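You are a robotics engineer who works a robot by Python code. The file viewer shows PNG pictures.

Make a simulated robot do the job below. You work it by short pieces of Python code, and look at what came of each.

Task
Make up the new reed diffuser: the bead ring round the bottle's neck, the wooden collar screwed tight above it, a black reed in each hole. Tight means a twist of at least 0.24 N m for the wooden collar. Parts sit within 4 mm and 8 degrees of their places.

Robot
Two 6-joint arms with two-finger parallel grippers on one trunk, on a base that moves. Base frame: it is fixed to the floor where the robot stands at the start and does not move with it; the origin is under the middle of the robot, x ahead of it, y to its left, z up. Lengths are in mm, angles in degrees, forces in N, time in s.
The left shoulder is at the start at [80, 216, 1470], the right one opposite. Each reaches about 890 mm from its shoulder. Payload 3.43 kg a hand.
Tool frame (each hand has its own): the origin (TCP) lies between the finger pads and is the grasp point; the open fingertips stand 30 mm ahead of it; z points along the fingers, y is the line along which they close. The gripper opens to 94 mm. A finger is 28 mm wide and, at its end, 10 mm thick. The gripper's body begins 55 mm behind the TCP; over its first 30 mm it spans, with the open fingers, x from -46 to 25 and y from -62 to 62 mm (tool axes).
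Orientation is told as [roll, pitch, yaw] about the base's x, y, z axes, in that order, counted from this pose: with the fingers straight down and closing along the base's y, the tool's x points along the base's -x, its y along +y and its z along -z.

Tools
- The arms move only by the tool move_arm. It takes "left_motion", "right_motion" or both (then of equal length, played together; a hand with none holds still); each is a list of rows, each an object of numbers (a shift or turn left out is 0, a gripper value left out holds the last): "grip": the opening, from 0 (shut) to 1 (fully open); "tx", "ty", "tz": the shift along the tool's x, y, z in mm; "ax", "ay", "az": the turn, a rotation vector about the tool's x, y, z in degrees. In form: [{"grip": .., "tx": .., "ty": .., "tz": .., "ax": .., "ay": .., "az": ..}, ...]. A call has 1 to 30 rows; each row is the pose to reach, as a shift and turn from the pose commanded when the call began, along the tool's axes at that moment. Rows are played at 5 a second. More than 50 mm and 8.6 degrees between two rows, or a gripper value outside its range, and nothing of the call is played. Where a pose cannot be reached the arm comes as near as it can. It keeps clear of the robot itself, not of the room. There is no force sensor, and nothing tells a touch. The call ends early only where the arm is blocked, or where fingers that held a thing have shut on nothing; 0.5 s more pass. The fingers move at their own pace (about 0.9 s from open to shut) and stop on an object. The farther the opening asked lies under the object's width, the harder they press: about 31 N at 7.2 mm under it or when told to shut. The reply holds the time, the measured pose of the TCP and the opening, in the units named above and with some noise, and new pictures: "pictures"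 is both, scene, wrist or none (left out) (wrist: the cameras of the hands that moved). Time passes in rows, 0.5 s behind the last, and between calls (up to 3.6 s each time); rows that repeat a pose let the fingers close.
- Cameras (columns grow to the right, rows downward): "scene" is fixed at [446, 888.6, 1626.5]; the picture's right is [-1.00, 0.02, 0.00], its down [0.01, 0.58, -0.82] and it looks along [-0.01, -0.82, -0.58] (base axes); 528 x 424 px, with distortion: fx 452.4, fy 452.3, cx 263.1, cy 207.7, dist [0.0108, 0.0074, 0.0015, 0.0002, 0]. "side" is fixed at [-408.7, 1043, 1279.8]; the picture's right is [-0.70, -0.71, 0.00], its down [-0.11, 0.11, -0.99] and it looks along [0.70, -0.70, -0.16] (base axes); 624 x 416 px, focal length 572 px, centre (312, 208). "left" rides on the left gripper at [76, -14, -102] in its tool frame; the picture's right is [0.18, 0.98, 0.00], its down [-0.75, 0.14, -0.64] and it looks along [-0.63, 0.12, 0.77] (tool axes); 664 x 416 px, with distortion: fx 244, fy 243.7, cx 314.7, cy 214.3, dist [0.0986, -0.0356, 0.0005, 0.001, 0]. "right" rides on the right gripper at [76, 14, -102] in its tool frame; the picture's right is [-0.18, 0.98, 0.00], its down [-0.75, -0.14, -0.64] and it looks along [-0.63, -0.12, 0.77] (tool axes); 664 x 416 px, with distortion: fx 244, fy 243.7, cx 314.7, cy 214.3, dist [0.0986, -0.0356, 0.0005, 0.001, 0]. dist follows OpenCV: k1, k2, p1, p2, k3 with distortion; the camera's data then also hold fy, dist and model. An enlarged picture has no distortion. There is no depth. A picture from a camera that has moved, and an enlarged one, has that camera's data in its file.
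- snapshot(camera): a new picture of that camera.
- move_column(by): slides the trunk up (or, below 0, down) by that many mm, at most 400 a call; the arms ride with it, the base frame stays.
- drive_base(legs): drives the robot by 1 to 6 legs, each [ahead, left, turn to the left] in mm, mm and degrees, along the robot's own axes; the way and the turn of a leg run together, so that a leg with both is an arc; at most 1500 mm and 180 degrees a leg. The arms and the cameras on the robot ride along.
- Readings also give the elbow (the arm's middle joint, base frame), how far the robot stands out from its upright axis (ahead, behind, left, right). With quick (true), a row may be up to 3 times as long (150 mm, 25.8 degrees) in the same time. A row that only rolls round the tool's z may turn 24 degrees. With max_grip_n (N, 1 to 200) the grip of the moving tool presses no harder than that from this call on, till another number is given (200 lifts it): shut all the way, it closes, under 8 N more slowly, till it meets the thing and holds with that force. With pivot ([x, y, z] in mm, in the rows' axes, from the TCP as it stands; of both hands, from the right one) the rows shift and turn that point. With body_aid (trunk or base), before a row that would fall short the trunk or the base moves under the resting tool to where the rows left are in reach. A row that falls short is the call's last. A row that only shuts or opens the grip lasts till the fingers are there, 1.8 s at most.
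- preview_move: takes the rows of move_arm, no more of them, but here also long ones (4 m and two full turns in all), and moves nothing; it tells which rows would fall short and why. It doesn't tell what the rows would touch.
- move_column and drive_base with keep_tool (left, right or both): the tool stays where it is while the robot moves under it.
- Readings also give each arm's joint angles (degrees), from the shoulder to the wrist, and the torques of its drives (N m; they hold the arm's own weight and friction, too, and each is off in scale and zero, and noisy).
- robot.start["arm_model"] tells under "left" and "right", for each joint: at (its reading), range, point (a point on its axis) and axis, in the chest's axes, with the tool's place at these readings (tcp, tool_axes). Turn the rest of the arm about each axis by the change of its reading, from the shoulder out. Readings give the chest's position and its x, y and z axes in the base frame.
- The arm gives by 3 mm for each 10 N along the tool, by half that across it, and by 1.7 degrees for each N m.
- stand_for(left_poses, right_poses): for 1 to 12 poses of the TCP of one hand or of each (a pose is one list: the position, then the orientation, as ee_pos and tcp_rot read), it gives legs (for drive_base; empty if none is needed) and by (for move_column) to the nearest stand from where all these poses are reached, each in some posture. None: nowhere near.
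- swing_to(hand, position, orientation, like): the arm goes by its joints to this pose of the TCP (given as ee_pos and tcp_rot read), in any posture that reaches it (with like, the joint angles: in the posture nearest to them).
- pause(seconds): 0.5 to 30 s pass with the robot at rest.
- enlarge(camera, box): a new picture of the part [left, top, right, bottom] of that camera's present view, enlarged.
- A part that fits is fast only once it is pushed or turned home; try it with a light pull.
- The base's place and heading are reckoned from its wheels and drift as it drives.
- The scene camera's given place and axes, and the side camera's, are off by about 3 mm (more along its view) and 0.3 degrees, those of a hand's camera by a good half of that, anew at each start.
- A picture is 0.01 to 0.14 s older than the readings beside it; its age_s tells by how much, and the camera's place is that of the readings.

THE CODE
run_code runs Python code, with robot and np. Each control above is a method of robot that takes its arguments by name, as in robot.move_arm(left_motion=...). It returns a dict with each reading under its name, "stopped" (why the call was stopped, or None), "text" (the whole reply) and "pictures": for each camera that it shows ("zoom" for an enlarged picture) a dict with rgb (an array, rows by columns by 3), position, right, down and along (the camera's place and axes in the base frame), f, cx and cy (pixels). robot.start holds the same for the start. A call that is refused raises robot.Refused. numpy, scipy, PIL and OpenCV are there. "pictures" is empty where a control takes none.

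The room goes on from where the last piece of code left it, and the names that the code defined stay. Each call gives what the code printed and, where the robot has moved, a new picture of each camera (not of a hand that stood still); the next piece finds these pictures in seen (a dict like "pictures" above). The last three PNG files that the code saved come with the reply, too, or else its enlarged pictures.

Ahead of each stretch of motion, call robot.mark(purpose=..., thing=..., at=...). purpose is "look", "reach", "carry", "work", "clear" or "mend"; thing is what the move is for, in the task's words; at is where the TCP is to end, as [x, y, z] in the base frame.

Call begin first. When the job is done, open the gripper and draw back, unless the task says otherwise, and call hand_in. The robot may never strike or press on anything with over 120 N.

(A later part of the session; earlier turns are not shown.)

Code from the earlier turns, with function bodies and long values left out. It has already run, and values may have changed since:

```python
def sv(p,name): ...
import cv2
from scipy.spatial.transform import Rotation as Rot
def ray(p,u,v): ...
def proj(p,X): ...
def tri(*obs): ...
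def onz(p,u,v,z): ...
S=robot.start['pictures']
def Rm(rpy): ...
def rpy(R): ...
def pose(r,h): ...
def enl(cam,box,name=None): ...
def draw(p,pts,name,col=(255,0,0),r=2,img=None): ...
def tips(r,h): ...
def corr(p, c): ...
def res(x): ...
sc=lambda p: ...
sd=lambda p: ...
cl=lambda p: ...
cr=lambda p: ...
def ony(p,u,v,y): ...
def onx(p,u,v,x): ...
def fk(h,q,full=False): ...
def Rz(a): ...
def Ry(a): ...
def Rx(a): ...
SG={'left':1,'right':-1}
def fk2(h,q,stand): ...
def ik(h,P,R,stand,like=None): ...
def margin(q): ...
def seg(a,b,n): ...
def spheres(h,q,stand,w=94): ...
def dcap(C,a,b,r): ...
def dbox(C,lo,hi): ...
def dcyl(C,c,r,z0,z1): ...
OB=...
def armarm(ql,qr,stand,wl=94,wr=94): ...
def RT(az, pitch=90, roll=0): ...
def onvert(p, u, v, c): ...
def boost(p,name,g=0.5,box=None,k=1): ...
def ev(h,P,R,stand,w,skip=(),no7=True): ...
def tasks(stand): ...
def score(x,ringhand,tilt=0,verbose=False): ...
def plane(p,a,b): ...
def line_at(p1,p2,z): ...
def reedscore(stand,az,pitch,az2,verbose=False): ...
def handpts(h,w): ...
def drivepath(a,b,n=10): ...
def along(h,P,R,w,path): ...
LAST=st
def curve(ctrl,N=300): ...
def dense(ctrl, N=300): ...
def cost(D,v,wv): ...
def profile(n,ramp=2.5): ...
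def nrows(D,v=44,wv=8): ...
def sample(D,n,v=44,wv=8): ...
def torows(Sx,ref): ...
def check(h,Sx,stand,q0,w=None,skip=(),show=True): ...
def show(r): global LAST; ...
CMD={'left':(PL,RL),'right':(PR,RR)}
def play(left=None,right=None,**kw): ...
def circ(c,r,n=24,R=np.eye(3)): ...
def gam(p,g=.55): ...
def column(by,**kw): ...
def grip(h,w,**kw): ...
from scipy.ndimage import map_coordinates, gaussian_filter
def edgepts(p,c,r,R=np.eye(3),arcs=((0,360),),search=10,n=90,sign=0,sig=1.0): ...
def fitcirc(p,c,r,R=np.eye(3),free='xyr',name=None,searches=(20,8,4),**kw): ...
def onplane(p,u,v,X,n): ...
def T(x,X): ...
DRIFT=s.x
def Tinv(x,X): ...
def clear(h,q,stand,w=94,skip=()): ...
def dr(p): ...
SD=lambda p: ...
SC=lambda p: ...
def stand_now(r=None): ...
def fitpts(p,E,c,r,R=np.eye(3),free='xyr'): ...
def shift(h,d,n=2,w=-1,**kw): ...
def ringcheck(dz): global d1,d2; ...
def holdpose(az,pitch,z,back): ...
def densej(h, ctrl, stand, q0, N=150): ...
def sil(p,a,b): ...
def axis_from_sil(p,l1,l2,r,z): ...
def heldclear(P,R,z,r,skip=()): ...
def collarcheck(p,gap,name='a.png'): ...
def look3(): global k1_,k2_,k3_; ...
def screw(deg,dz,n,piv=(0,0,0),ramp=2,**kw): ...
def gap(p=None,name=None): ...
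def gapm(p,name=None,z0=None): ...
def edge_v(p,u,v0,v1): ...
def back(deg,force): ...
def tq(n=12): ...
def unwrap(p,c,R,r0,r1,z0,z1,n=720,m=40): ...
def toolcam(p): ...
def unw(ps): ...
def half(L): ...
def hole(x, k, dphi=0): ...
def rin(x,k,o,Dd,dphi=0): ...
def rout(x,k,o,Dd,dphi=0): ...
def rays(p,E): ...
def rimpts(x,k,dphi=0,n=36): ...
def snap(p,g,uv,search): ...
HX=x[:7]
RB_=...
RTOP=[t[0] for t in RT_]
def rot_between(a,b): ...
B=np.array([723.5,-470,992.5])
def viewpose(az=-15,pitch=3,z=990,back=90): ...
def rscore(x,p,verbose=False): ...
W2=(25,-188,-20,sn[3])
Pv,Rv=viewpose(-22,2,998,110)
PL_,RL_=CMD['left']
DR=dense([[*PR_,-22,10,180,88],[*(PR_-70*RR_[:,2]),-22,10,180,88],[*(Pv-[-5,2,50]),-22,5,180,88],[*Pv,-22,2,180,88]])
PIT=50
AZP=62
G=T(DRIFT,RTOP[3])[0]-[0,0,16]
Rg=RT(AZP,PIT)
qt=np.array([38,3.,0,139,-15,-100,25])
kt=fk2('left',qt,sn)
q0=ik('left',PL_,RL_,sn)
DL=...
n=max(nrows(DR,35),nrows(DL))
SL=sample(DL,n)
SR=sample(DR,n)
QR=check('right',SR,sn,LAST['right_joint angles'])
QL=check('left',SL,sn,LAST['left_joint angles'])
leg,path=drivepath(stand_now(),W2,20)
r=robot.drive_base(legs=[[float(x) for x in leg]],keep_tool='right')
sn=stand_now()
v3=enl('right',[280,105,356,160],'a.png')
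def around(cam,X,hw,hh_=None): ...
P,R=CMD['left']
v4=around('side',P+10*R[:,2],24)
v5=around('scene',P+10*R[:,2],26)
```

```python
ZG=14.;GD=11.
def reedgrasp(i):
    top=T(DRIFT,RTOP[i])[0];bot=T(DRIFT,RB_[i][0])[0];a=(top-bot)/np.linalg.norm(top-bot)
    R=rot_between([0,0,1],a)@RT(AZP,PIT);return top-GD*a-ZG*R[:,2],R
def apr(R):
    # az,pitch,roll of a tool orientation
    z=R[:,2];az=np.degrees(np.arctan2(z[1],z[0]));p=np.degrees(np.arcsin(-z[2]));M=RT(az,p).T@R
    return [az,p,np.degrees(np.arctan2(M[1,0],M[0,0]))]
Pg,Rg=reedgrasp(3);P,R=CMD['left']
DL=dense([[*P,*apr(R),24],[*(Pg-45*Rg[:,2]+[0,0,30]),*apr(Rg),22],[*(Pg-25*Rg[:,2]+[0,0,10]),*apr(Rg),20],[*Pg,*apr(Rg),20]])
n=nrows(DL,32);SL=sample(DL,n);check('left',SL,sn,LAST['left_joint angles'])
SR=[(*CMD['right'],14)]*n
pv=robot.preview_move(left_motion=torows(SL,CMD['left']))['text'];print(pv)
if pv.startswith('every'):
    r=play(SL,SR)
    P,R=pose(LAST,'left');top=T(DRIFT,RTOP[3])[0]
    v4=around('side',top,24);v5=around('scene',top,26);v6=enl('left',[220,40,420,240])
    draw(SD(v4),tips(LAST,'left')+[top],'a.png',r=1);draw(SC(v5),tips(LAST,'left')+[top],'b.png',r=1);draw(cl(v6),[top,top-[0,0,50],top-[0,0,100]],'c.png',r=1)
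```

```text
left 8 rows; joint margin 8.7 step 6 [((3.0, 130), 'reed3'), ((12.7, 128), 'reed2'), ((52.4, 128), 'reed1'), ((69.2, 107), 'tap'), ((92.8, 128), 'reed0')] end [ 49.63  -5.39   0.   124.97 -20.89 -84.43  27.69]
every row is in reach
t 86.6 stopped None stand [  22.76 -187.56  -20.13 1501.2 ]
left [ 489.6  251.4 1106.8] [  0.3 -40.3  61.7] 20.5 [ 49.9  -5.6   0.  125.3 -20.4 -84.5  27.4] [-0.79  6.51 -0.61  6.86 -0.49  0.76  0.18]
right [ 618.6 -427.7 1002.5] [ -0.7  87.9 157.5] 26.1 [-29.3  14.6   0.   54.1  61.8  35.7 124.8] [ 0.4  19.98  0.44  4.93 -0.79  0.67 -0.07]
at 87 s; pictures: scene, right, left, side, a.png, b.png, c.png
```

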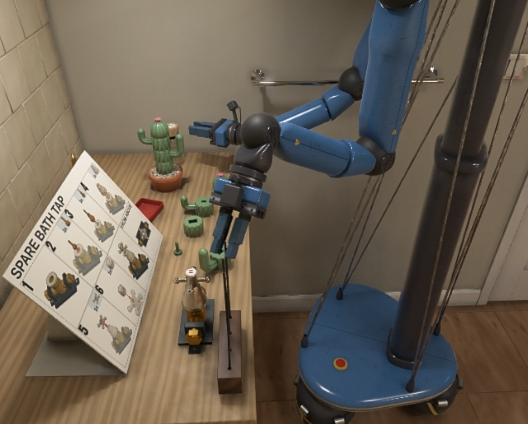

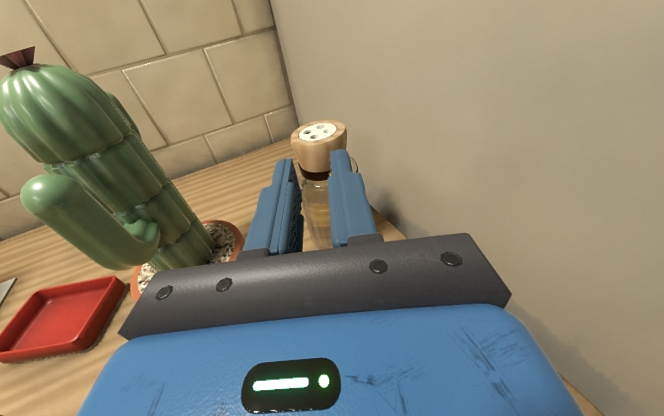

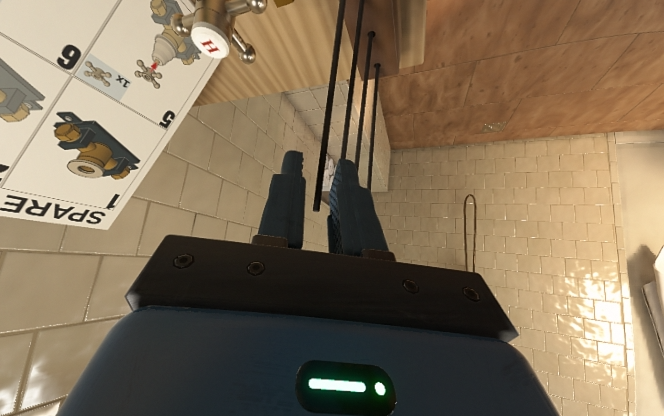

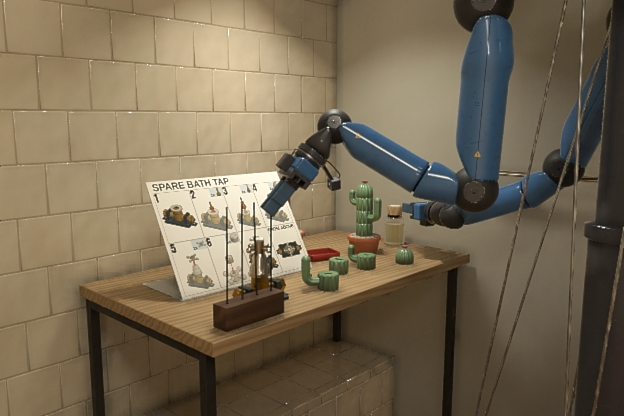

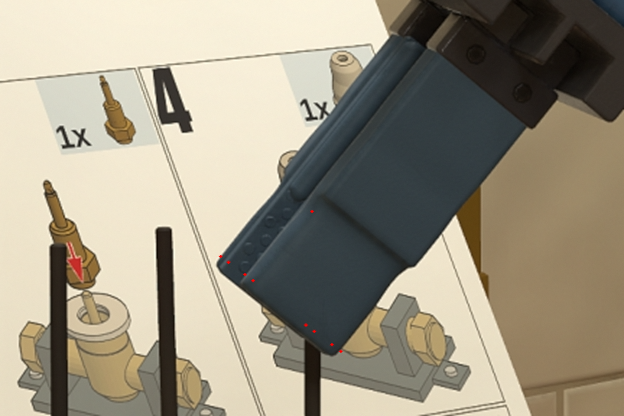

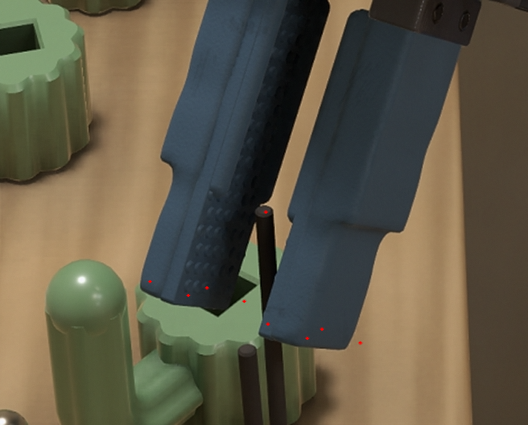

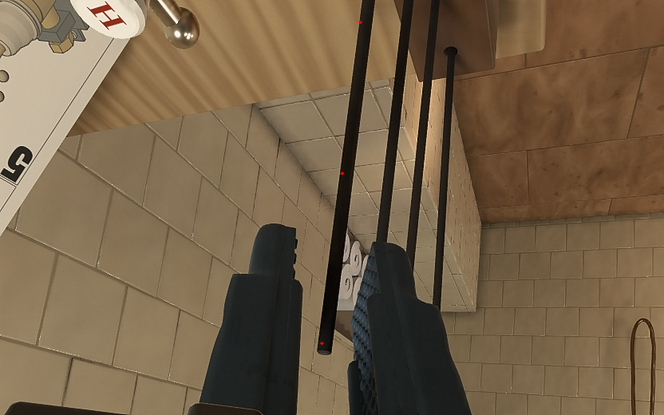

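```python
r=grip('left',0,max_grip_n=8)
from scipy.optimize import minimize
DN=np.array([np.cos(np.radians(PIT)),0,np.sin(np.radians(PIT))])
REED={'g':np.array([0,0,ZG]),'d':DN,'L':245-GD}
PLACED=[]
def tip2tcp(X,R): return np.array(X)-R@(REED['g']+REED['L']*REED['d'])
def reedpts(P,R,n=14): return P+(REED['g']+np.linspace(0,REED['L'],n)[:,None]*REED['d'])@R.T
def densetip(ctrl,N=300):
    out=[]
    for c in curve(ctrl,N):
        R=RT(*c[3:6]);out.append((tip2tcp(c[:3],R),R,-1))
    return out
def pathstats(D,skip,held=True,w=4):
    RS,rr=spheres('right',LAST['right_joint angles'],sn,14);RS=RS[::2];rr=rr[::2]+4;o=[]
    for P,R,_ in D:
        q=ik('left',P,R,sn)
        if q is None: o.append((-50,0,0,0));continue
        C,r_=spheres('left',q,sn,w);C=C[10::3];r_=r_[10::3]
        if held: C=np.vstack([C,reedpts(P,R)]);r_=np.r_[r_,[2]*14]
        Cw=Tinv(DRIFT,C)
        c=min((f(Cw)-r_).min() for n,f in OB.items() if n not in skip)
        c2=(np.linalg.norm(C[:,None]-RS[None],axis=2)-r_[:,None]-rr[None]).min()
        o.append((margin(q),q[1],c,c2))
    return np.array(o)
def insertpose(k,h,az=-44):
    M,A=hole(HX,k);a=A[:,2];R=RT(az,PIT);R=rot_between(R@REED['d'],-a)@R
    return B+M+h*a,R
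def plancarry(i,k,x0=None,h=22):
    P,R=CMD['left'];t0=reedpts(P,R)[-1];up=-R@REED['d'];a0=apr(R);te,Re=insertpose(k,h);ae=apr(Re);ax=hole(HX,k)[1][:,2]
    near=np.array([-.72,.69,0])
    mk=lambda x:[[*t0,*a0],[*(t0+40*up),*a0],[*(t0+95*up),*a0],[*x[0:3],35,x[3]/3,0],[*x[4:7],-5,x[7]/3,0],[*x[8:11],-35,x[11]/3,ae[2]/2],[*(te+42*ax+8*near),*ae],[*te,*ae]]
    skip=['reed%d'%j for j in range(i,4)]+['table','block','bottle','wall','rail','pot','smallc']
    def f(x):
        D=densetip(mk(x),36);s=pathstats(D[7:-3],skip);Pp=np.array([d[0] for d in D])
        L=np.linalg.norm(np.diff(Pp,axis=0),axis=1).sum()
        pen=lambda v:(np.maximum(v,0)**2).sum()
        return L+8*pen(8-s[:,0])+8*pen(-7-s[:,1])+.6*pen(30-s[:,2])+.6*pen(30-s[:,3])+.01*((x[3::4]-150)**2).sum()
    x0=np.array([540,110,1000,165,640,-80,1020,165,620,-330,1060,150.]) if x0 is None else x0
    s=minimize(f,x0,method='L-BFGS-B',options=dict(maxiter=25,eps=.5))
    return densetip(mk(s.x)),s.x,skip
c0,_,_=fitpts(cr(v3),[(186,232),(474,178),(370,134),(270,268)],B,17.0,np.eye(3),'xyz')
Fv=fitcirc(cr(v3),c0,17.0,free='xyz',searches=(4,2),sign=-1);print(Fv[0],Fv[3])
DL,XC,skip=plancarry(3,2);print(XC)
n=nrows(DL,47);SL=sample(DL,n,47);print(n);print(np.c_[[reedpts(*s[:2])[-1] for s in SL],pathstats(SL,skip)])
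print(robot.preview_move(left_motion=torows(SL,CMD['left']))['text'])
```

```text
t 89.0 stopped None stand [  22.86 -187.76  -20.13 1501.2 ]
left [ 491.3  251.1 1106.2] [  0.8 -40.6  61.3] 3.4 [ 49.6  -5.7   0.  125.3 -20.9 -84.4  27.6] [-0.91  6.27 -0.11  6.93 -0.36  0.52  0.15]
right [ 619.  -428.7 1003.1] [ -0.7  87.9 157.2] 14.1 [-29.3  14.6   0.   54.3  62.   35.7 124.5] [-0.04 19.56  0.37  5.26 -0.67  0.57 -0.12]
[ 721.14 -471.17  991.82] 0.047
[ 542.63  110.07  977.69  158.64  685.16  -68.48  990.05  137.09  591.69
 -330.13 1054.84  135.19]
24
[[ 494.84  263.21  870.09   20.9    -4.77   29.22  279.26]
 [ 494.96  262.89  897.03   17.7    -2.62   33.08  285.38]
 [ 496.55  257.93  940.93   12.91    1.65   34.77  298.31]
 [ 509.11  217.66  960.91    9.02    2.82   19.78  298.39]
 [ 522.63  175.    968.44    7.06    3.22   31.32  294.82]
 [ 539.8   134.4   973.52    6.41    3.91   30.34  290.35]
 [ 560.73   96.24  977.59    6.78    4.93   25.59  285.46]
 [ 584.39   60.08  980.87    7.99    6.2    28.87  280.39]
 [ 610.11   25.58  983.53   10.14    7.63   31.53  274.73]
 [ 634.2    -9.83  986.63   12.31    9.1    34.63  268.93]
 [ 650.36  -50.53  991.97   13.77   10.53   39.97  262.03]
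 [ 656.86  -96.98  999.9    14.19   11.96   47.9   253.26]
 [ 653.23 -143.99 1009.51   13.41   13.38   57.51  218.73]
 [ 641.89 -189.13 1019.95   11.9    14.88   67.95  172.72]
 [ 627.94 -233.16 1030.51   10.19   16.93   71.78  127.18]
 [ 619.8  -277.72 1039.98    9.08   20.42   44.68   85.53]
 [ 619.78 -320.49 1047.52    8.94   25.17   38.77   56.14]
 [ 628.54 -358.63 1052.49    9.99   30.77   52.82   52.34]
 [ 644.91 -390.62 1054.86   12.23   36.92   73.39   40.54]
 [ 666.37 -417.17 1054.91   15.66   43.56   89.3    40.68]
 [ 688.36 -442.81 1051.59   20.72   50.71  104.88   53.49]
 [ 709.54 -467.52 1040.42   28.52   58.67  125.43   68.4 ]
 [ 718.98 -478.57 1022.86   29.57   62.65  135.85   76.1 ]
 [ 719.86 -479.62 1014.17   27.93   62.67  136.88   76.62]]
every row is in reach
at 89 s; pictures: scene, right, left, side
```

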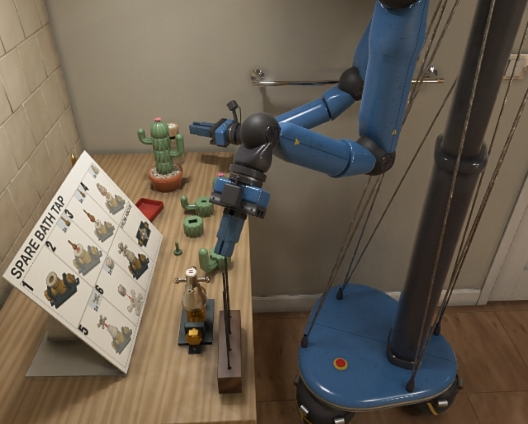

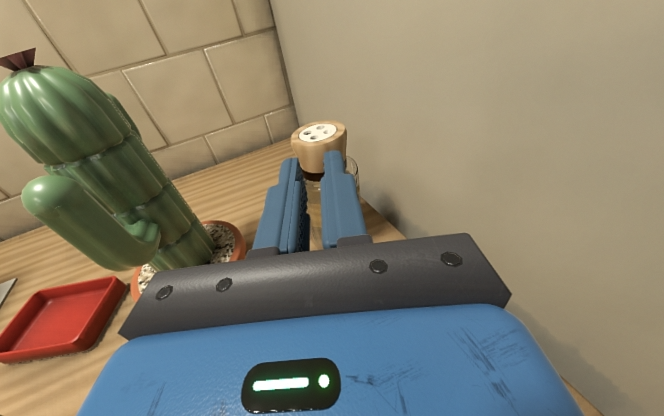

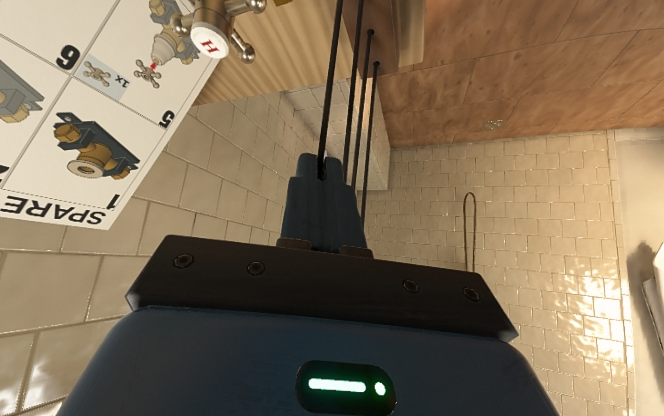

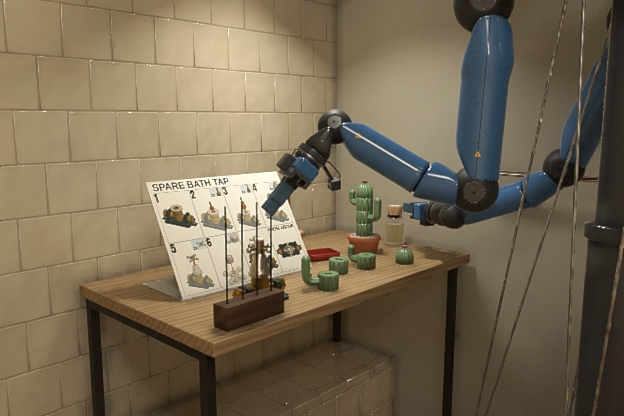

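```python
def sample2(D,v=47,wv=8,s0=(55,2.2),s1=(20,1.3)):
    c=np.diff(cost(D,v,wv));Pp=np.array([d[0] for d in D]);L=np.cumsum(np.linalg.norm(np.diff(Pp,axis=0),axis=1))
    m=np.maximum(np.interp(L,[s0[0],s0[0]+40],[s0[1],1]),np.interp(L[-1]-L,[s1[0],s1[0]+40],[s1[1],1]));c=np.r_[0,np.cumsum(c*m)];n=1
    while np.diff(np.r_[0,profile(n,2)]).max()*c[-1]>1:n+=1
    out=[]
    for s in profile(n,2):
        x=np.interp(s*c[-1],c,np.arange(len(D)));i=min(int(x),len(D)-2);f=x-i;a,b=D[i],D[i+1]
        out.append((a[0]+f*(b[0]-a[0]),a[1]@Rot.from_rotvec(f*Rot.from_matrix(a[1].T@b[1]).as_rotvec()).as_matrix(),a[2]+f*(b[2]-a[2])))
    return out
SL=sample2(DL);print(len(SL),np.array([reedpts(*s[:2])[-1] for s in SL[:6]]))
robot.mark(purpose='carry',thing='black reed',at=[float(x) for x in tip2tcp(*insertpose(2,-128)).round()])
r=play(left=SL)
def reedviews():
    global u1,u2,u3,u4,u5,u6
    P,R=pose(LAST,'left');X=reedpts(P,R)
    u1=around('side',(X[0]+B)/2,46);u2=around('scene',(X[0]+B)/2,42);u3=enl('right',[235,0,395,160])
    u4=around('side',B+[0,0,15],14);u5=around('scene',B+[0,0,15],14);u6=enl('right',[275,85,360,155])
reedviews();sv(u1,'a.png');sv(u2,'b.png');sv(u3,'c.png')
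```

```text
25 [[494.82 263.25 866.41]
 [494.89 263.06 882.29]
 [494.99 262.82 903.47]
 [495.09 262.56 925.29]
 [500.63 244.85 951.11]
 [514.44 200.56 964.57]]
t 94.5 stopped None stand [  23.16 -187.36  -20.13 1501.2 ]
left [ 742.4 -502.1 1257. ] [ -0.2 -30.  -43.9] 3.4 [-20.   62.1   0.   47.4   2.2 -79.5  -3.7] [ 0.2  24.24 -0.83  7.17  0.05  0.53  0.11]
right [ 618.6 -428.4 1002.6] [ -0.3  87.8 157.9] 14.1 [-29.3  14.5   0.   54.3  62.   35.7 124.6] [ 0.3  19.48  0.32  4.82 -0.74  0.59 -0.07]
at 94 s; pictures: scene, left, side, a.png, b.png, c.png
```

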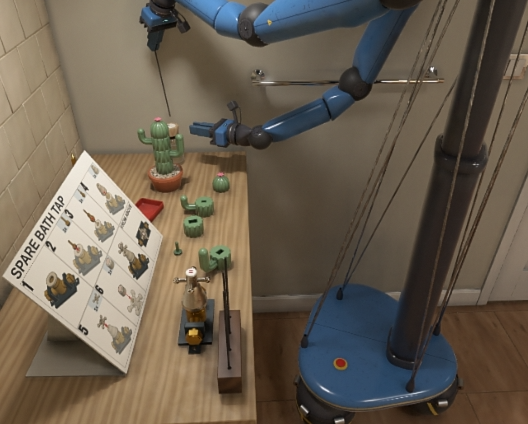

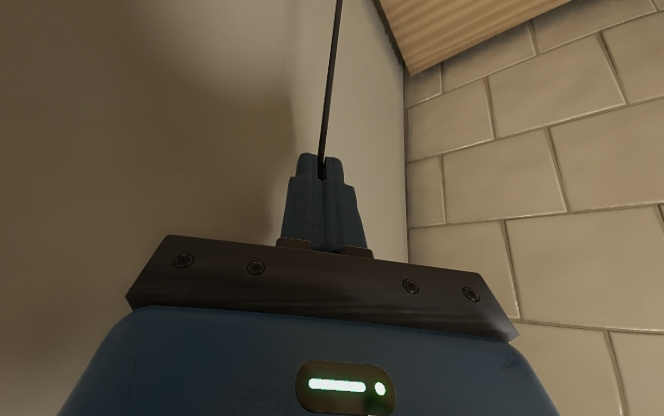

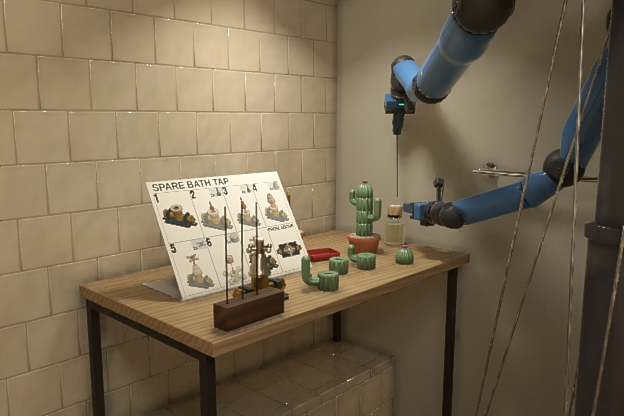

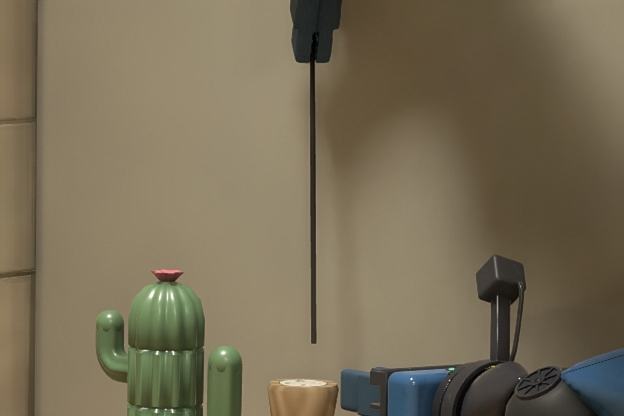

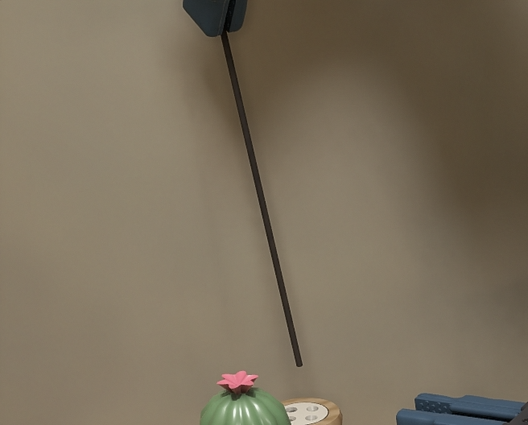

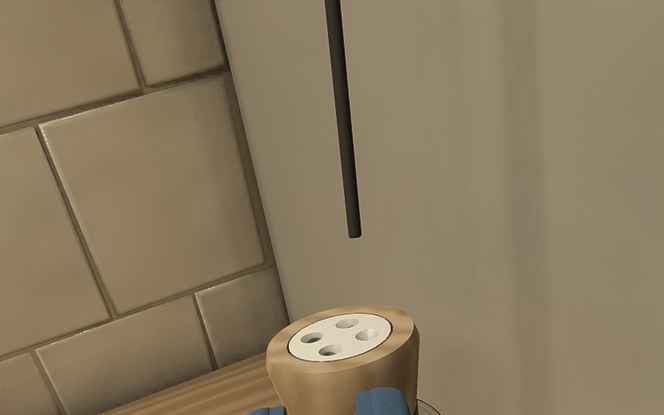

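```python
def gray(p,s=.8): return gaussian_filter(p['rgb'].astype(float).mean(2),s)
def shifted(p,d):
    q=dict(p);q['position']=p['position']+d;return q
def reg_fixed(p,arcs):
    # best image-plane shift that puts the dark gap ring (r=17.4) and the collar rim on the picture
    g=gaussian_filter(p['rgb'][...,2].astype(float),.8);a=np.radians([t for t in range(0,360,4) if any((t-lo)%360<=hi-lo for lo,hi in arcs)])
    E=np.stack([np.cos(a),np.sin(a),0*a],1)
    def sc_(x):
        q=shifted(p,x[0]*p['right']+x[1]*p['down']);v=lambda r:map_coordinates(g,proj(q,B+r*E)[:,::-1].T,order=1)
        return -(v(16.0)-v(18.0)).mean()
    best=min(((sc_((i,j)),i,j) for i in np.arange(-5,5.1,.25) for j in np.arange(-4,4.1,.25)))
    x=minimize(sc_,best[1:],method='Nelder-Mead').x;return x[0]*p['right']+x[1]*p['down']
OS=reg_fixed(SD(u4),((0,360),));OC=reg_fixed(SC(u5),((95,290),));print(OS,OC)
def RC(p):
    p=cr(p);F=fitcirc(p,Fv[0],17.0,free='xyz',searches=(9,4,2),sign=-1);return shifted(p,B-F[0]),F
SD2=lambda p:shifted(SD(p),OS);SC2=lambda p:shifted(SC(p),OC)
p6,F=RC(u6);print(F[0],F[3])
def holepts(): return sum([list(rimpts(HX,k,0,12)[1]+B) for k in range(4)],[])+circ(B,17.0)+circ(B,25)
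draw(SD2(u4),holepts(),'a.png',r=1);draw(SC2(u5),holepts(),'b.png',r=1);draw(p6,holepts(),'c.png',r=1)
```

```text
[-1.5  -1.48 -0.25] [-2.38 -0.06  0.11]
[ 703.16 -465.94  999.01] 0.234
at 94 s; pictures: a.png, b.png, c.png
```

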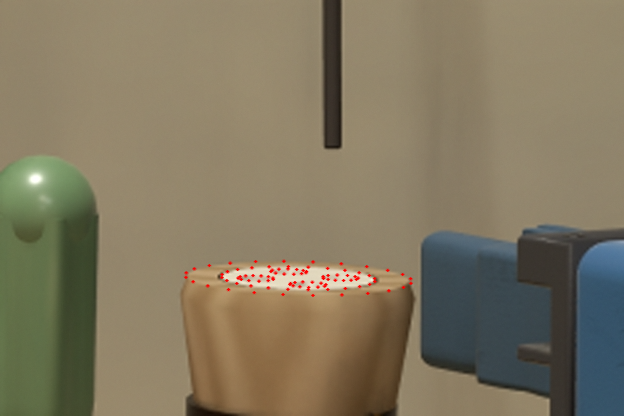

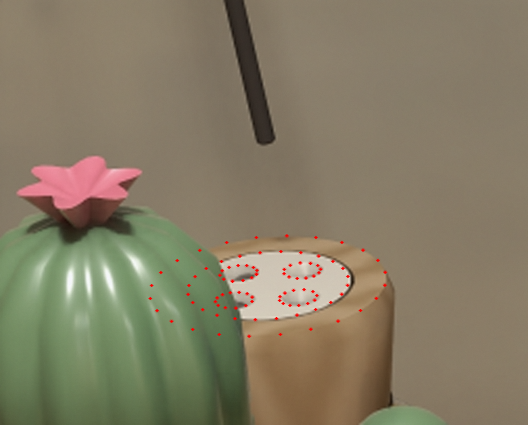

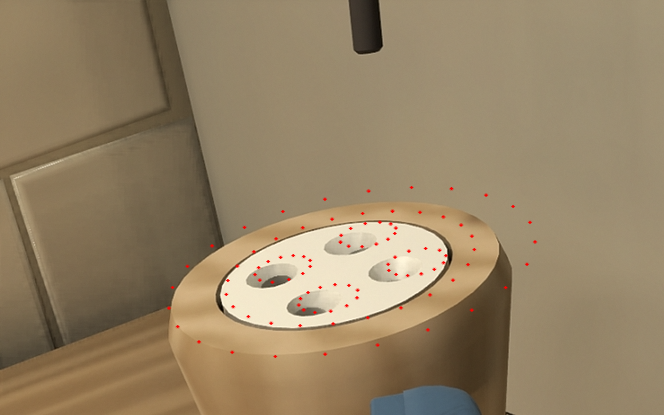

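```python
def RCoff(p):
    p=cr(p);o=B-Fv[0];o=o+reg_fixed(shifted(p,o),((0,360),))
    F=fitcirc(shifted(p,o),B,17.0,free='xyz',searches=(4,2.5),sign=-1);return o+B-F[0],F[3]
def reedline(p,A_,B_,half=16,n=24):
    g=gray(p);a,b=proj(p,A_),proj(p,B_);t=(b-a)/np.linalg.norm(b-a);nn=np.array([t[1],-t[0]]);pts=[]
    for s in np.linspace(0,1,n):
        X=A_+s*(B_-A_);c=proj(p,X);ppm=p['f']/((X-p['position'])@p['along']);w=2*ppm
        ss=np.arange(-half*ppm,half*ppm,.25);xy=c+ss[:,None]*nn
        if xy.min()<1 or xy[:,0].max()>g.shape[1]-2 or xy[:,1].max()>g.shape[0]-2: continue
        v=map_coordinates(g,xy[:,::-1].T,order=1);d=np.gradient(gaussian_filter(v,1));j=gaussian_filter(v,w*2).argmin();m=int(w*4*2.2)
        if j-m<0 or j+m>=len(v): continue
        l=j-m+d[j-m:j].argmin();r_=j+d[j:j+m].argmax();wd=(ss[r_]-ss[l])/ppm
        if 3.2<wd<5.2: pts.append(c+nn*(ss[l]+ss[r_])/2)
    pts=np.array(pts,np.float32);vx,vy,x0,y0=cv2.fitLine(pts,cv2.DIST_L1,0,.01,.01).ravel();t2=np.array([vx,vy],float);t2*=np.sign(t2@t)
    return np.array([x0,y0],float),t2,len(pts),float(np.median(np.abs((pts-[x0,y0])@[t2[1],-t2[0]])))
def reedtip(p,c,t,X,up,rng=14):
    g=gray(p,.7);ppm=p['f']/((X-p['position'])@p['along']);s0=(proj(p,X)-c)@t;ss=np.arange(s0-rng*ppm,s0+rng*ppm,.25);xy=c+ss[:,None]*t
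    ok=(xy[:,1]>1)&(xy[:,1]<g.shape[0]-2);ss=ss[ok];xy=xy[ok]
    v=map_coordinates(g,xy[:,::-1].T,order=1);j=np.argmax(v>np.median(v[:12])+28);d=np.gradient(v);j=max(j-8,0)+d[max(j-8,0):j+8].argmax()
    e1=np.cross(up,[1,0,0]);e1/=np.linalg.norm(e1);Q=np.stack([e1,np.cross(up,e1),up],1)
    ext=max((proj(p,Y)-proj(p,X))@t for Y in circ(X,1.7,24,Q))
    return c+(ss[j]-ext)*t
def measure(k,half=12,rng=14,names=('a.png','b.png','c.png')):
    global OR_
    P,R=CMD['left'];X=reedpts(P,R);t0=X[-1];up=-R@REED['d'];OR_,md=RCoff(u6);RC2=lambda p:shifted(cr(p),OR_)
    Ns=[]
    for p,lo,hi in((SD2(u1),100,195),(SC2(u2),100,195),(RC2(u3),12,50)):
        c,t,n,e=reedline(p,t0+hi*up,t0+(lo if PLACED else 15)*up,half);Ns.append(plane(p,c,c+100*t)[0]);print('  line',n,round(e,2),end='')
    up2=np.linalg.svd(np.array(Ns))[2][-1];up2*=np.sign(up2[2]);print('  dir resid',np.degrees(np.array(Ns)@up2))
    ob=[]
    for p in(SD2(u4),SC2(u5),RC2(u6) if proj(RC2(u6),t0+18*up)[1]>0 else RC2(u3)):
        c,t,n,e=reedline(p,t0+36*up,t0+min(rng,10)*up,half);ob.append((p,*reedtip(p,c,t,t0,up,rng)))
    tip,res_=tri(*ob);M,A=hole(HX,k);a=A[:,2];d=tip-B-M
    print('tip',tip,res_,'along %.2f'%(d@a),'off',d-(d@a)*a,'angle err %.2f'%np.degrees(np.arccos(up2@a)),np.degrees(up2-a))
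    for (p,u,v),nm in zip(ob,names): draw(p,[tip]+[B+M+s*a for s in(0,10,20,40)]+list(rimpts(HX,k,0,12)[1]+B)+circ(B,17.0),nm,r=1)
    return tip,up2
tip,up2=measure(2)
```

```text
line 24 0.08  line 24 0.09  line 24 0.07  dir resid [-0.15  0.1   0.07]
tip [ 722.4  -480.27 1020.86] [0.23, 0.16, 0.11] along 28.99 off [ 1.64  0.17 -0.19] angle err 0.28 [-0.15  0.23  0.05]
at 94 s; pictures: a.png, b.png, c.png
```

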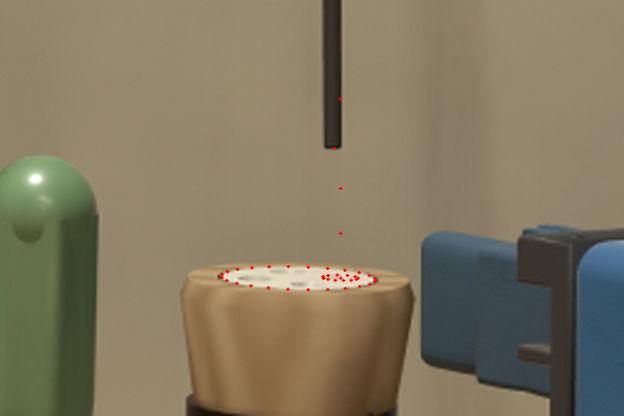

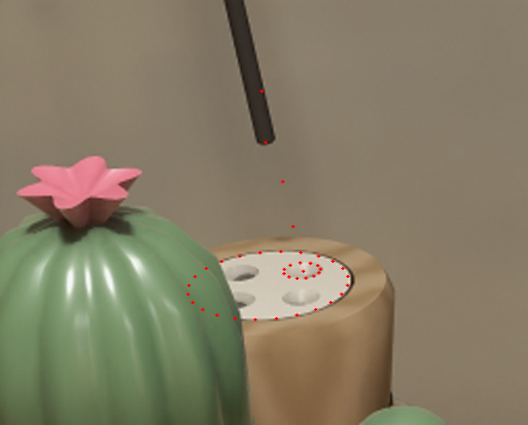

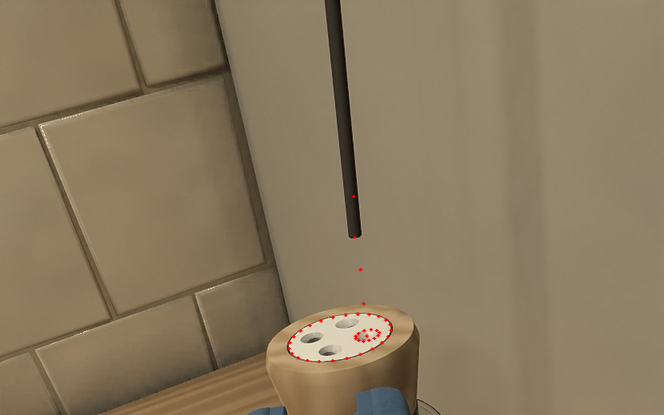

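```python
def setreed(tip,up):
    P,R=CMD['left'];REED['d']=-R.T@up;REED['L']=240-GD;REED['g']=R.T@(tip+REED['L']*up-P)
def feed(k,hs,**kw):
    P,R=CMD['left'];M,A=hole(HX,k);a=A[:,2];R=rot_between(R@REED['d'],-a)@R
    return play(left=[(tip2tcp(B+M+h*a,R),R,-1) for h in hs],**kw)
setreed(tip,up2);print(REED)
r=feed(2,[24,16,9,4,1,-2,-5,-9,-13])
reedviews();sv(u4,'a.png');sv(u5,'b.png');sv(u6,'c.png');print(RCoff(u6),OR_,reg_fixed(SD(u4),((0,360),))-OS)
```

```text
{'g': array([-1.26,  1.5 , 12.46]), 'd': array([ 0.64, -0.  ,  0.77]), 'L': 229.0}
t 96.8 stopped None stand [  23.16 -187.76  -20.13 1501.2 ]
left [ 736.4 -498.9 1216.9] [ -0.2 -30.  -43.9] 3.4 [-20.2  57.8   0.   48.7   2.  -76.5  -3.6] [ 0.34 23.41 -0.08  7.23  0.12  0.62  0.09]
right [ 618.2 -428.7 1002. ] [ -0.7  87.8 157.4] 14.1 [-29.3  14.5   0.   54.3  62.   35.7 124.6] [ 0.08 19.52  0.46  5.25 -0.68  0.56 -0.1 ]
(array([ 2.83, -0.63,  1.51]), np.float64(0.009)) [ 3.04 -0.75  1.48] [0.07 0.07 0.01]
at 97 s; pictures: scene, left, side, a.png, b.png, c.png
```

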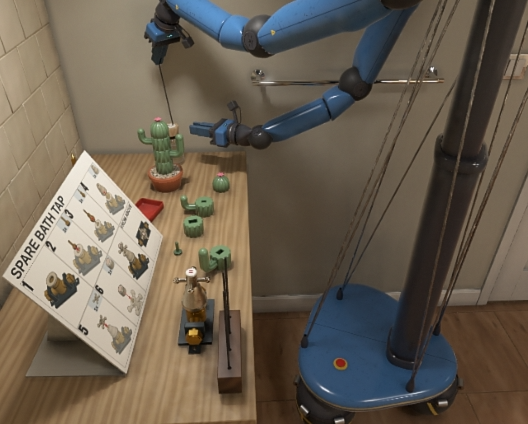

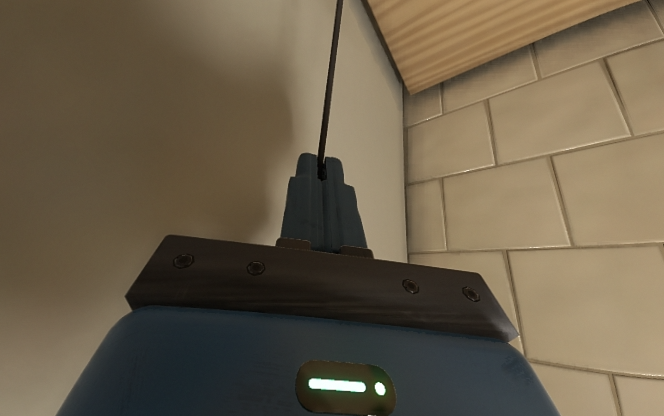

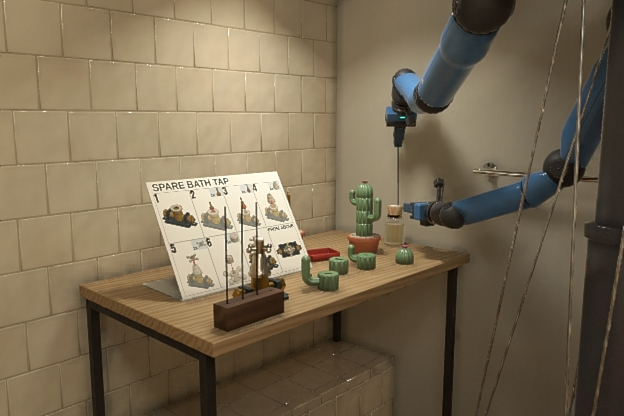

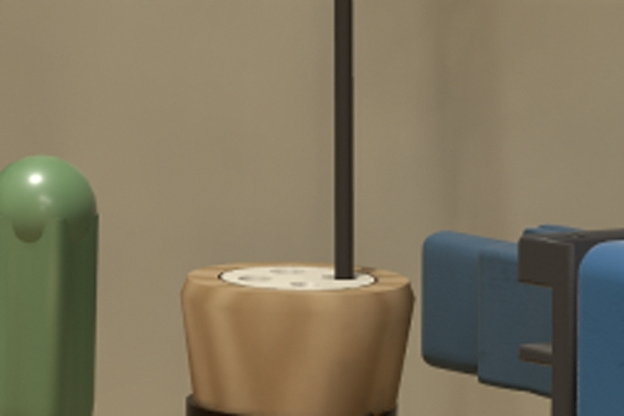

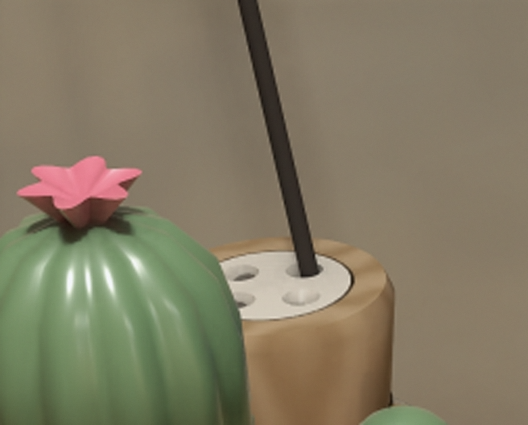

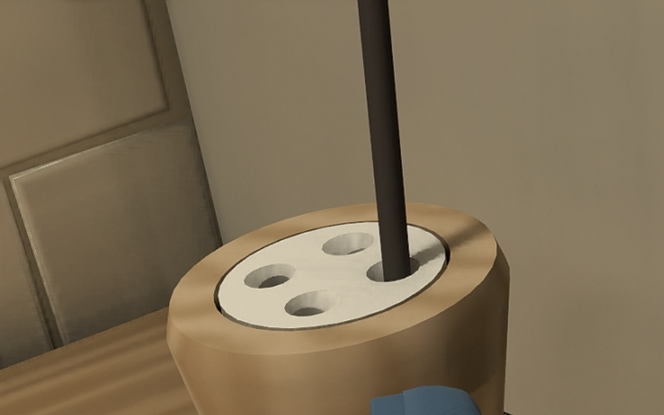

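```python
def lineoff(k,lo=20,hi=180):
    global OR_
    M,A=hole(HX,k);a=A[:,2];OR_,md=RCoff(u6);RC2=lambda p:shifted(cr(p),OR_);pl=[]
    for p,l,h in((SD2(u1),lo,hi),(SC2(u2),lo,hi),(RC2(u3),25,75)):
        c,t,n,e=reedline(p,B+M+h*a,B+M+l*a,7);pl.append(plane(p,c,c+100*t))
    N=np.array([x[0] for x in pl]);d=np.array([x[1] for x in pl]);o=[]
    for h in(0,100):
        X=B+M+h*a;x=np.linalg.lstsq(N@A[:,:2],d-N@X,rcond=None)[0];o.append(A[:,:2]@x)
    return o
o=lineoff(2);print(o,CMD['left'][0])
P,R=CMD['left'];REED['g']=REED['g']+R.T@o[1]*.7
r=feed(2,[-18,-28,-42,-58,-74,-90,-104,-115,-122,-125])
def bottleviews():
    global y1,y2,y3,y4
    y1=around('side',B+[0,0,0],46);y2=enl('side',[378,212,414,250]);y3=enl('left',[230,0,430,220]);y4=enl('right',[235,0,395,160])
    sv(y1,'a.png');sv(y2,'b.png');draw(y3,[],'c.png',img=gam(y3,.6))
bottleviews()
```

```text
[array([-0.75, -0.34,  0.06]), array([-0.83, -0.49,  0.05])] [ 738.35 -498.44 1215.42]
t 99.0 stopped None stand [  23.06 -187.56  -20.13 1501.2 ]
left [ 723.8 -485.8 1105.6] [ -0.3 -29.9 -43.8] 3.4 [-20.   50.8   0.   42.9   2.2 -63.8  -4.2] [-0.94 22.85 -0.21  7.14  0.02  0.66  0.14]
right [ 618.1 -428.5 1002.1] [ -0.6  87.8 157.7] 14.1 [-29.3  14.5   0.   54.3  62.   35.7 124.6] [ 0.   19.54  0.54  4.94 -0.66  0.57 -0.13]
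at 99 s; pictures: scene, left, side, a.png, b.png, c.png
```

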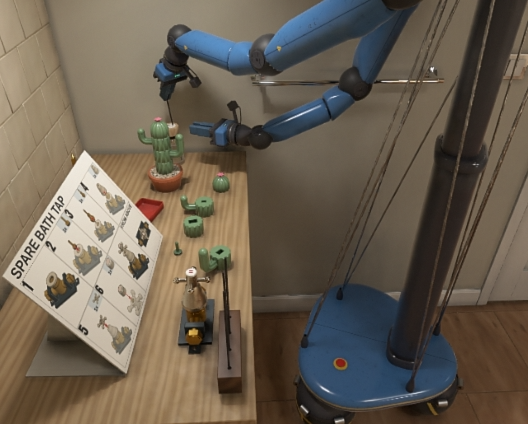

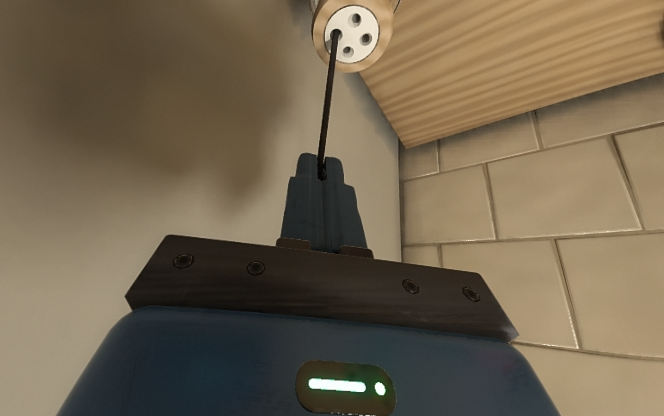

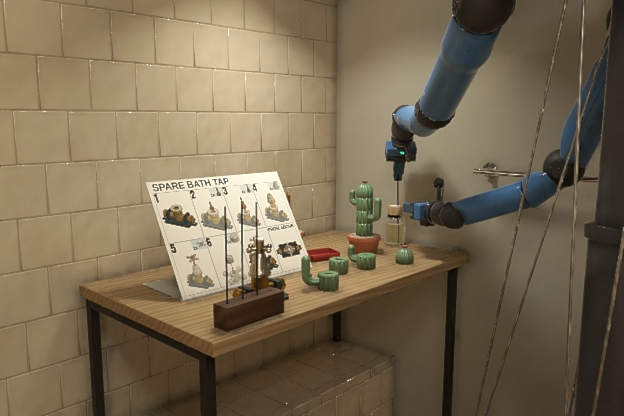

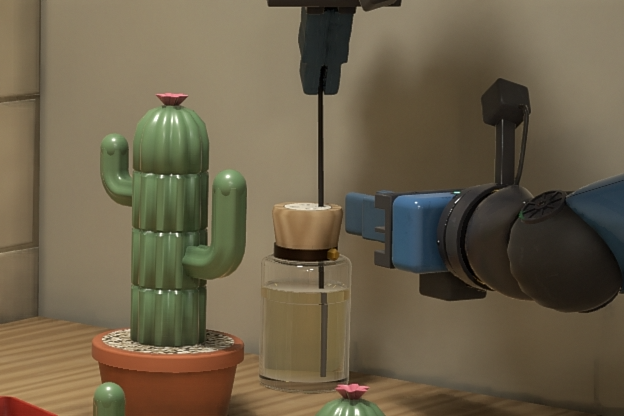

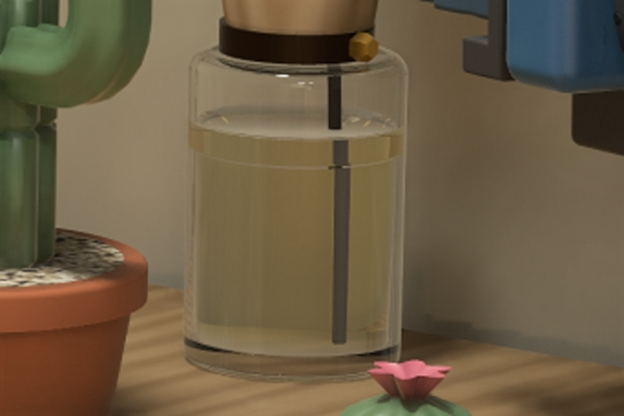

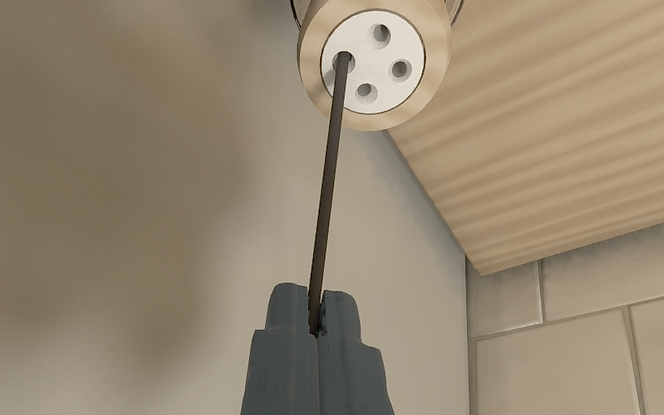

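```python
y2a=y2
robot.mark(purpose='clear',thing='black reed',at=[float(x) for x in CMD['left'][0].round()])
r=grip('left',16);bottleviews()
def planreturn(i,k):
    P,R=CMD['left'];Pg,Rg=reedgrasp(i);a=hole(HX,k)[1][:,2];a0=apr(R);ag=apr(Rg);bk=np.array([-.72,.69,0])
    return dense([[*P,*a0,16],[*(P+40*a+8*bk),*a0,16],[*(P+70*a+50*bk),a0[0]+3,(a0[1]+PIT)/2,a0[2]/2,18],[640,-230,1200,-20,PIT,0,20],[590,130,1175,30,PIT,0,20],[*(Pg-45*Rg[:,2]+[0,0,25]),*ag,20],[*Pg,*ag,20]])
def addplaced(k):
    M,A=hole(HX,k);a=A[:,2];p0,p1=Tinv(DRIFT,B+M)[0],Tinv(DRIFT,B+M+112*a)[0];OB['placed%d'%k]=lambda C:dcap(C,p0,p1,2);PLACED.append(k)
addplaced(2);OB.pop('reed3')
DL=planreturn(2,2);SL=sample2(DL,s0=(20,1.5),s1=(30,1.6));Q=check('left',SL,sn,LAST['left_joint angles']);print(min(q[1] for q in Q),min(armarm(q,LAST['right_joint angles'],sn,20,14) for q in Q))
print(robot.preview_move(left_motion=torows(SL,CMD['left']))['text'])
```

```text
t 99.8 stopped None stand [  23.16 -187.76  -20.13 1501.2 ]
left [ 724.1 -486.1 1105.3] [ -0.2 -29.9 -43.8] 15.5 [-20.   50.9   0.   42.7   2.2 -63.7  -4.2] [-0.46 22.78 -0.55  7.5   0.09  0.58  0.07]
right [ 618.2 -428.7 1002.1] [ -0.7  87.8 157.4] 14.1 [-29.3  14.5   0.   54.3  62.   35.7 124.6] [-0.11 19.43  0.39  5.18 -0.67  0.59 -0.07]
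left 23 rows; joint margin 14.2 step 17 [((0.0, 131), 'reed2'), ((4.7, 132), 'placed2'), ((7.5, 128), 'reed1'), ((37.3, 101), 'wall'), ((47.8, 128), 'reed0')] end [ 56.86  -0.66   0.   120.65 -16.07 -84.19  21.5 ]
-0.6567981994431582 80.80491600408752
every row is in reach
at 100 s; pictures: scene, left, side, a.png, b.png, c.png
```

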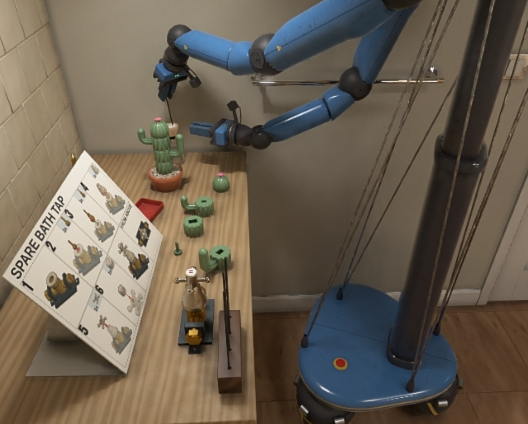

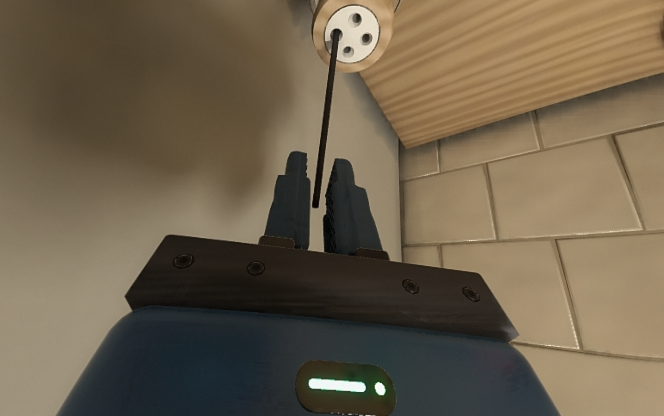

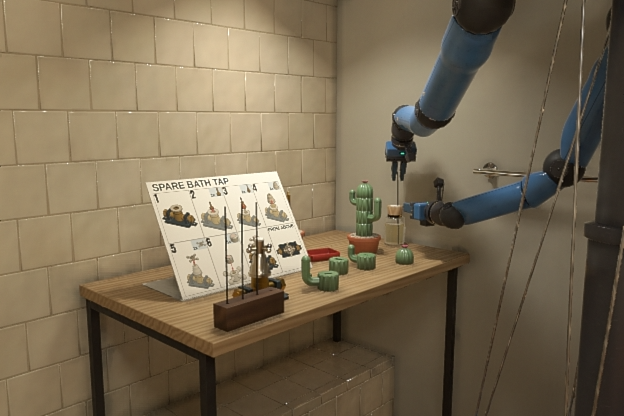

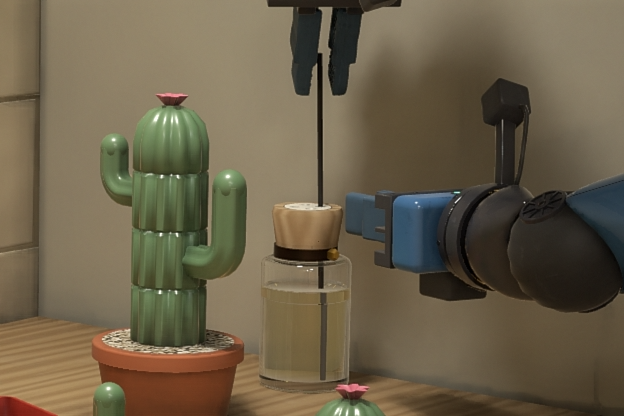

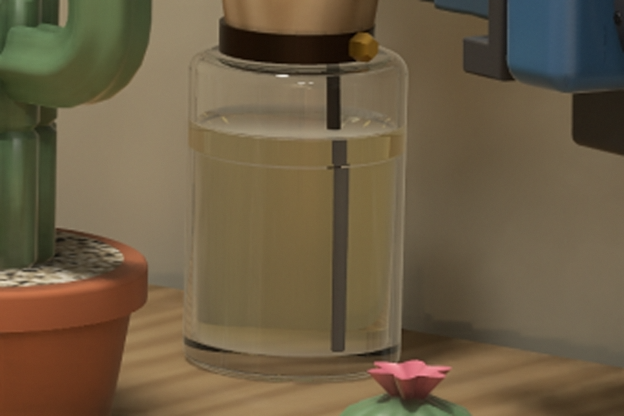

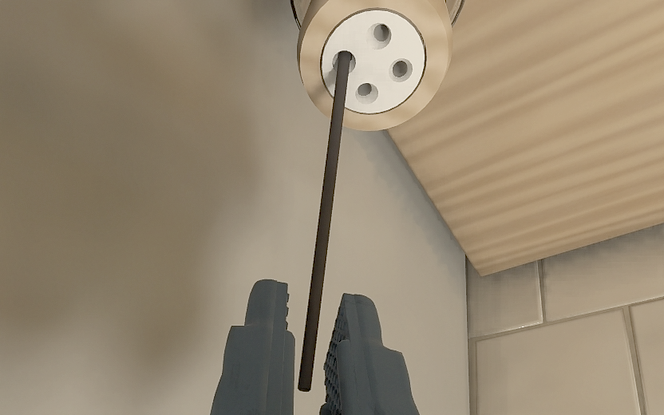

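```python
for i in range(3): OB['reed%d'%i]=(lambda C,i=i:dcap(C,RB_[i][0],RTOP[i]-[0,0,1],2))
def planreturn(i,k,w=16):
    P,R=CMD['left'];Pg,Rg=reedgrasp(i);a=hole(HX,k)[1][:,2];a0=apr(R);ag=apr(Rg);bk=np.array([-.72,.69,0])
    return dense([[*P,*a0,w],[*(P+40*a+2*bk),*a0,w],[*(P+70*a+45*bk),a0[0]+3,(a0[1]+PIT)/2,a0[2]/2,18],[640,-230,1200,-15,PIT,0,22],[570,110,1190,40,PIT,0,22],[*(Pg-50*Rg[:,2]+[0,0,28]),*ag,22],[*(Pg-22*Rg[:,2]+[0,0,12]),*ag,22],[*Pg,*ag,22]])
def goreturn(i,k,w=16):
    DL=planreturn(i,k,w);SL=sample2(DL,s0=(20,1.5),s1=(35,1.8));Q=check('left',SL,sn,LAST['left_joint angles'])
    cmin=min(clear('left',q,sn,s[2])[0][0] for q,s in zip(Q,SL))
    pv=robot.preview_move(left_motion=torows(SL,CMD['left']))['text'];print(pv,cmin)
    if not pv.startswith('every') or cmin<2.5: return False
    robot.mark(purpose='reach',thing='black reed',at=[float(x) for x in SL[-1][0].round()])
    r=play(left=SL);top=T(DRIFT,RTOP[i])[0]
    v4=around('side',top,24);v6=enl('left',[220,40,420,240])
    draw(SD(v4),[top],'a.png',r=1);draw(cl(v6),[top,top-[0,0,50],top-[0,0,100]],'b.png',r=1);return r['stopped'] is None
goreturn(2,2)
```

```text
left 23 rows; joint margin 11.5 step 18 [((4.7, 132), 'placed2'), ((8.1, 128), 'reed1'), ((8.5, 107), 'reed2'), ((36.5, 101), 'wall'), ((50.0, 128), 'reed0')] end [ 56.86  -0.66   0.   120.65 -16.07 -84.19  21.5 ]
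every row is in reach 4.7
t 104.8 stopped None stand [  23.06 -187.16  -20.13 1501.2 ]
left [ 492.6  297.1 1106.5] [  0.6 -39.1  61.7] 21.7 [ 56.8  -0.9   0.  121.1 -16.1 -84.2  21.6] [-1.4   7.61 -0.47  7.25 -0.41  0.87  0.1 ]
right [ 618.1 -428.3 1002.2] [ -0.1  87.8 158. ] 14.1 [-29.3  14.5   0.   54.3  62.   35.7 124.6] [ 0.11 19.85  0.31  5.02 -0.72  0.61 -0.1 ]
at 105 s; pictures: scene, left, side, a.png, b.png
```

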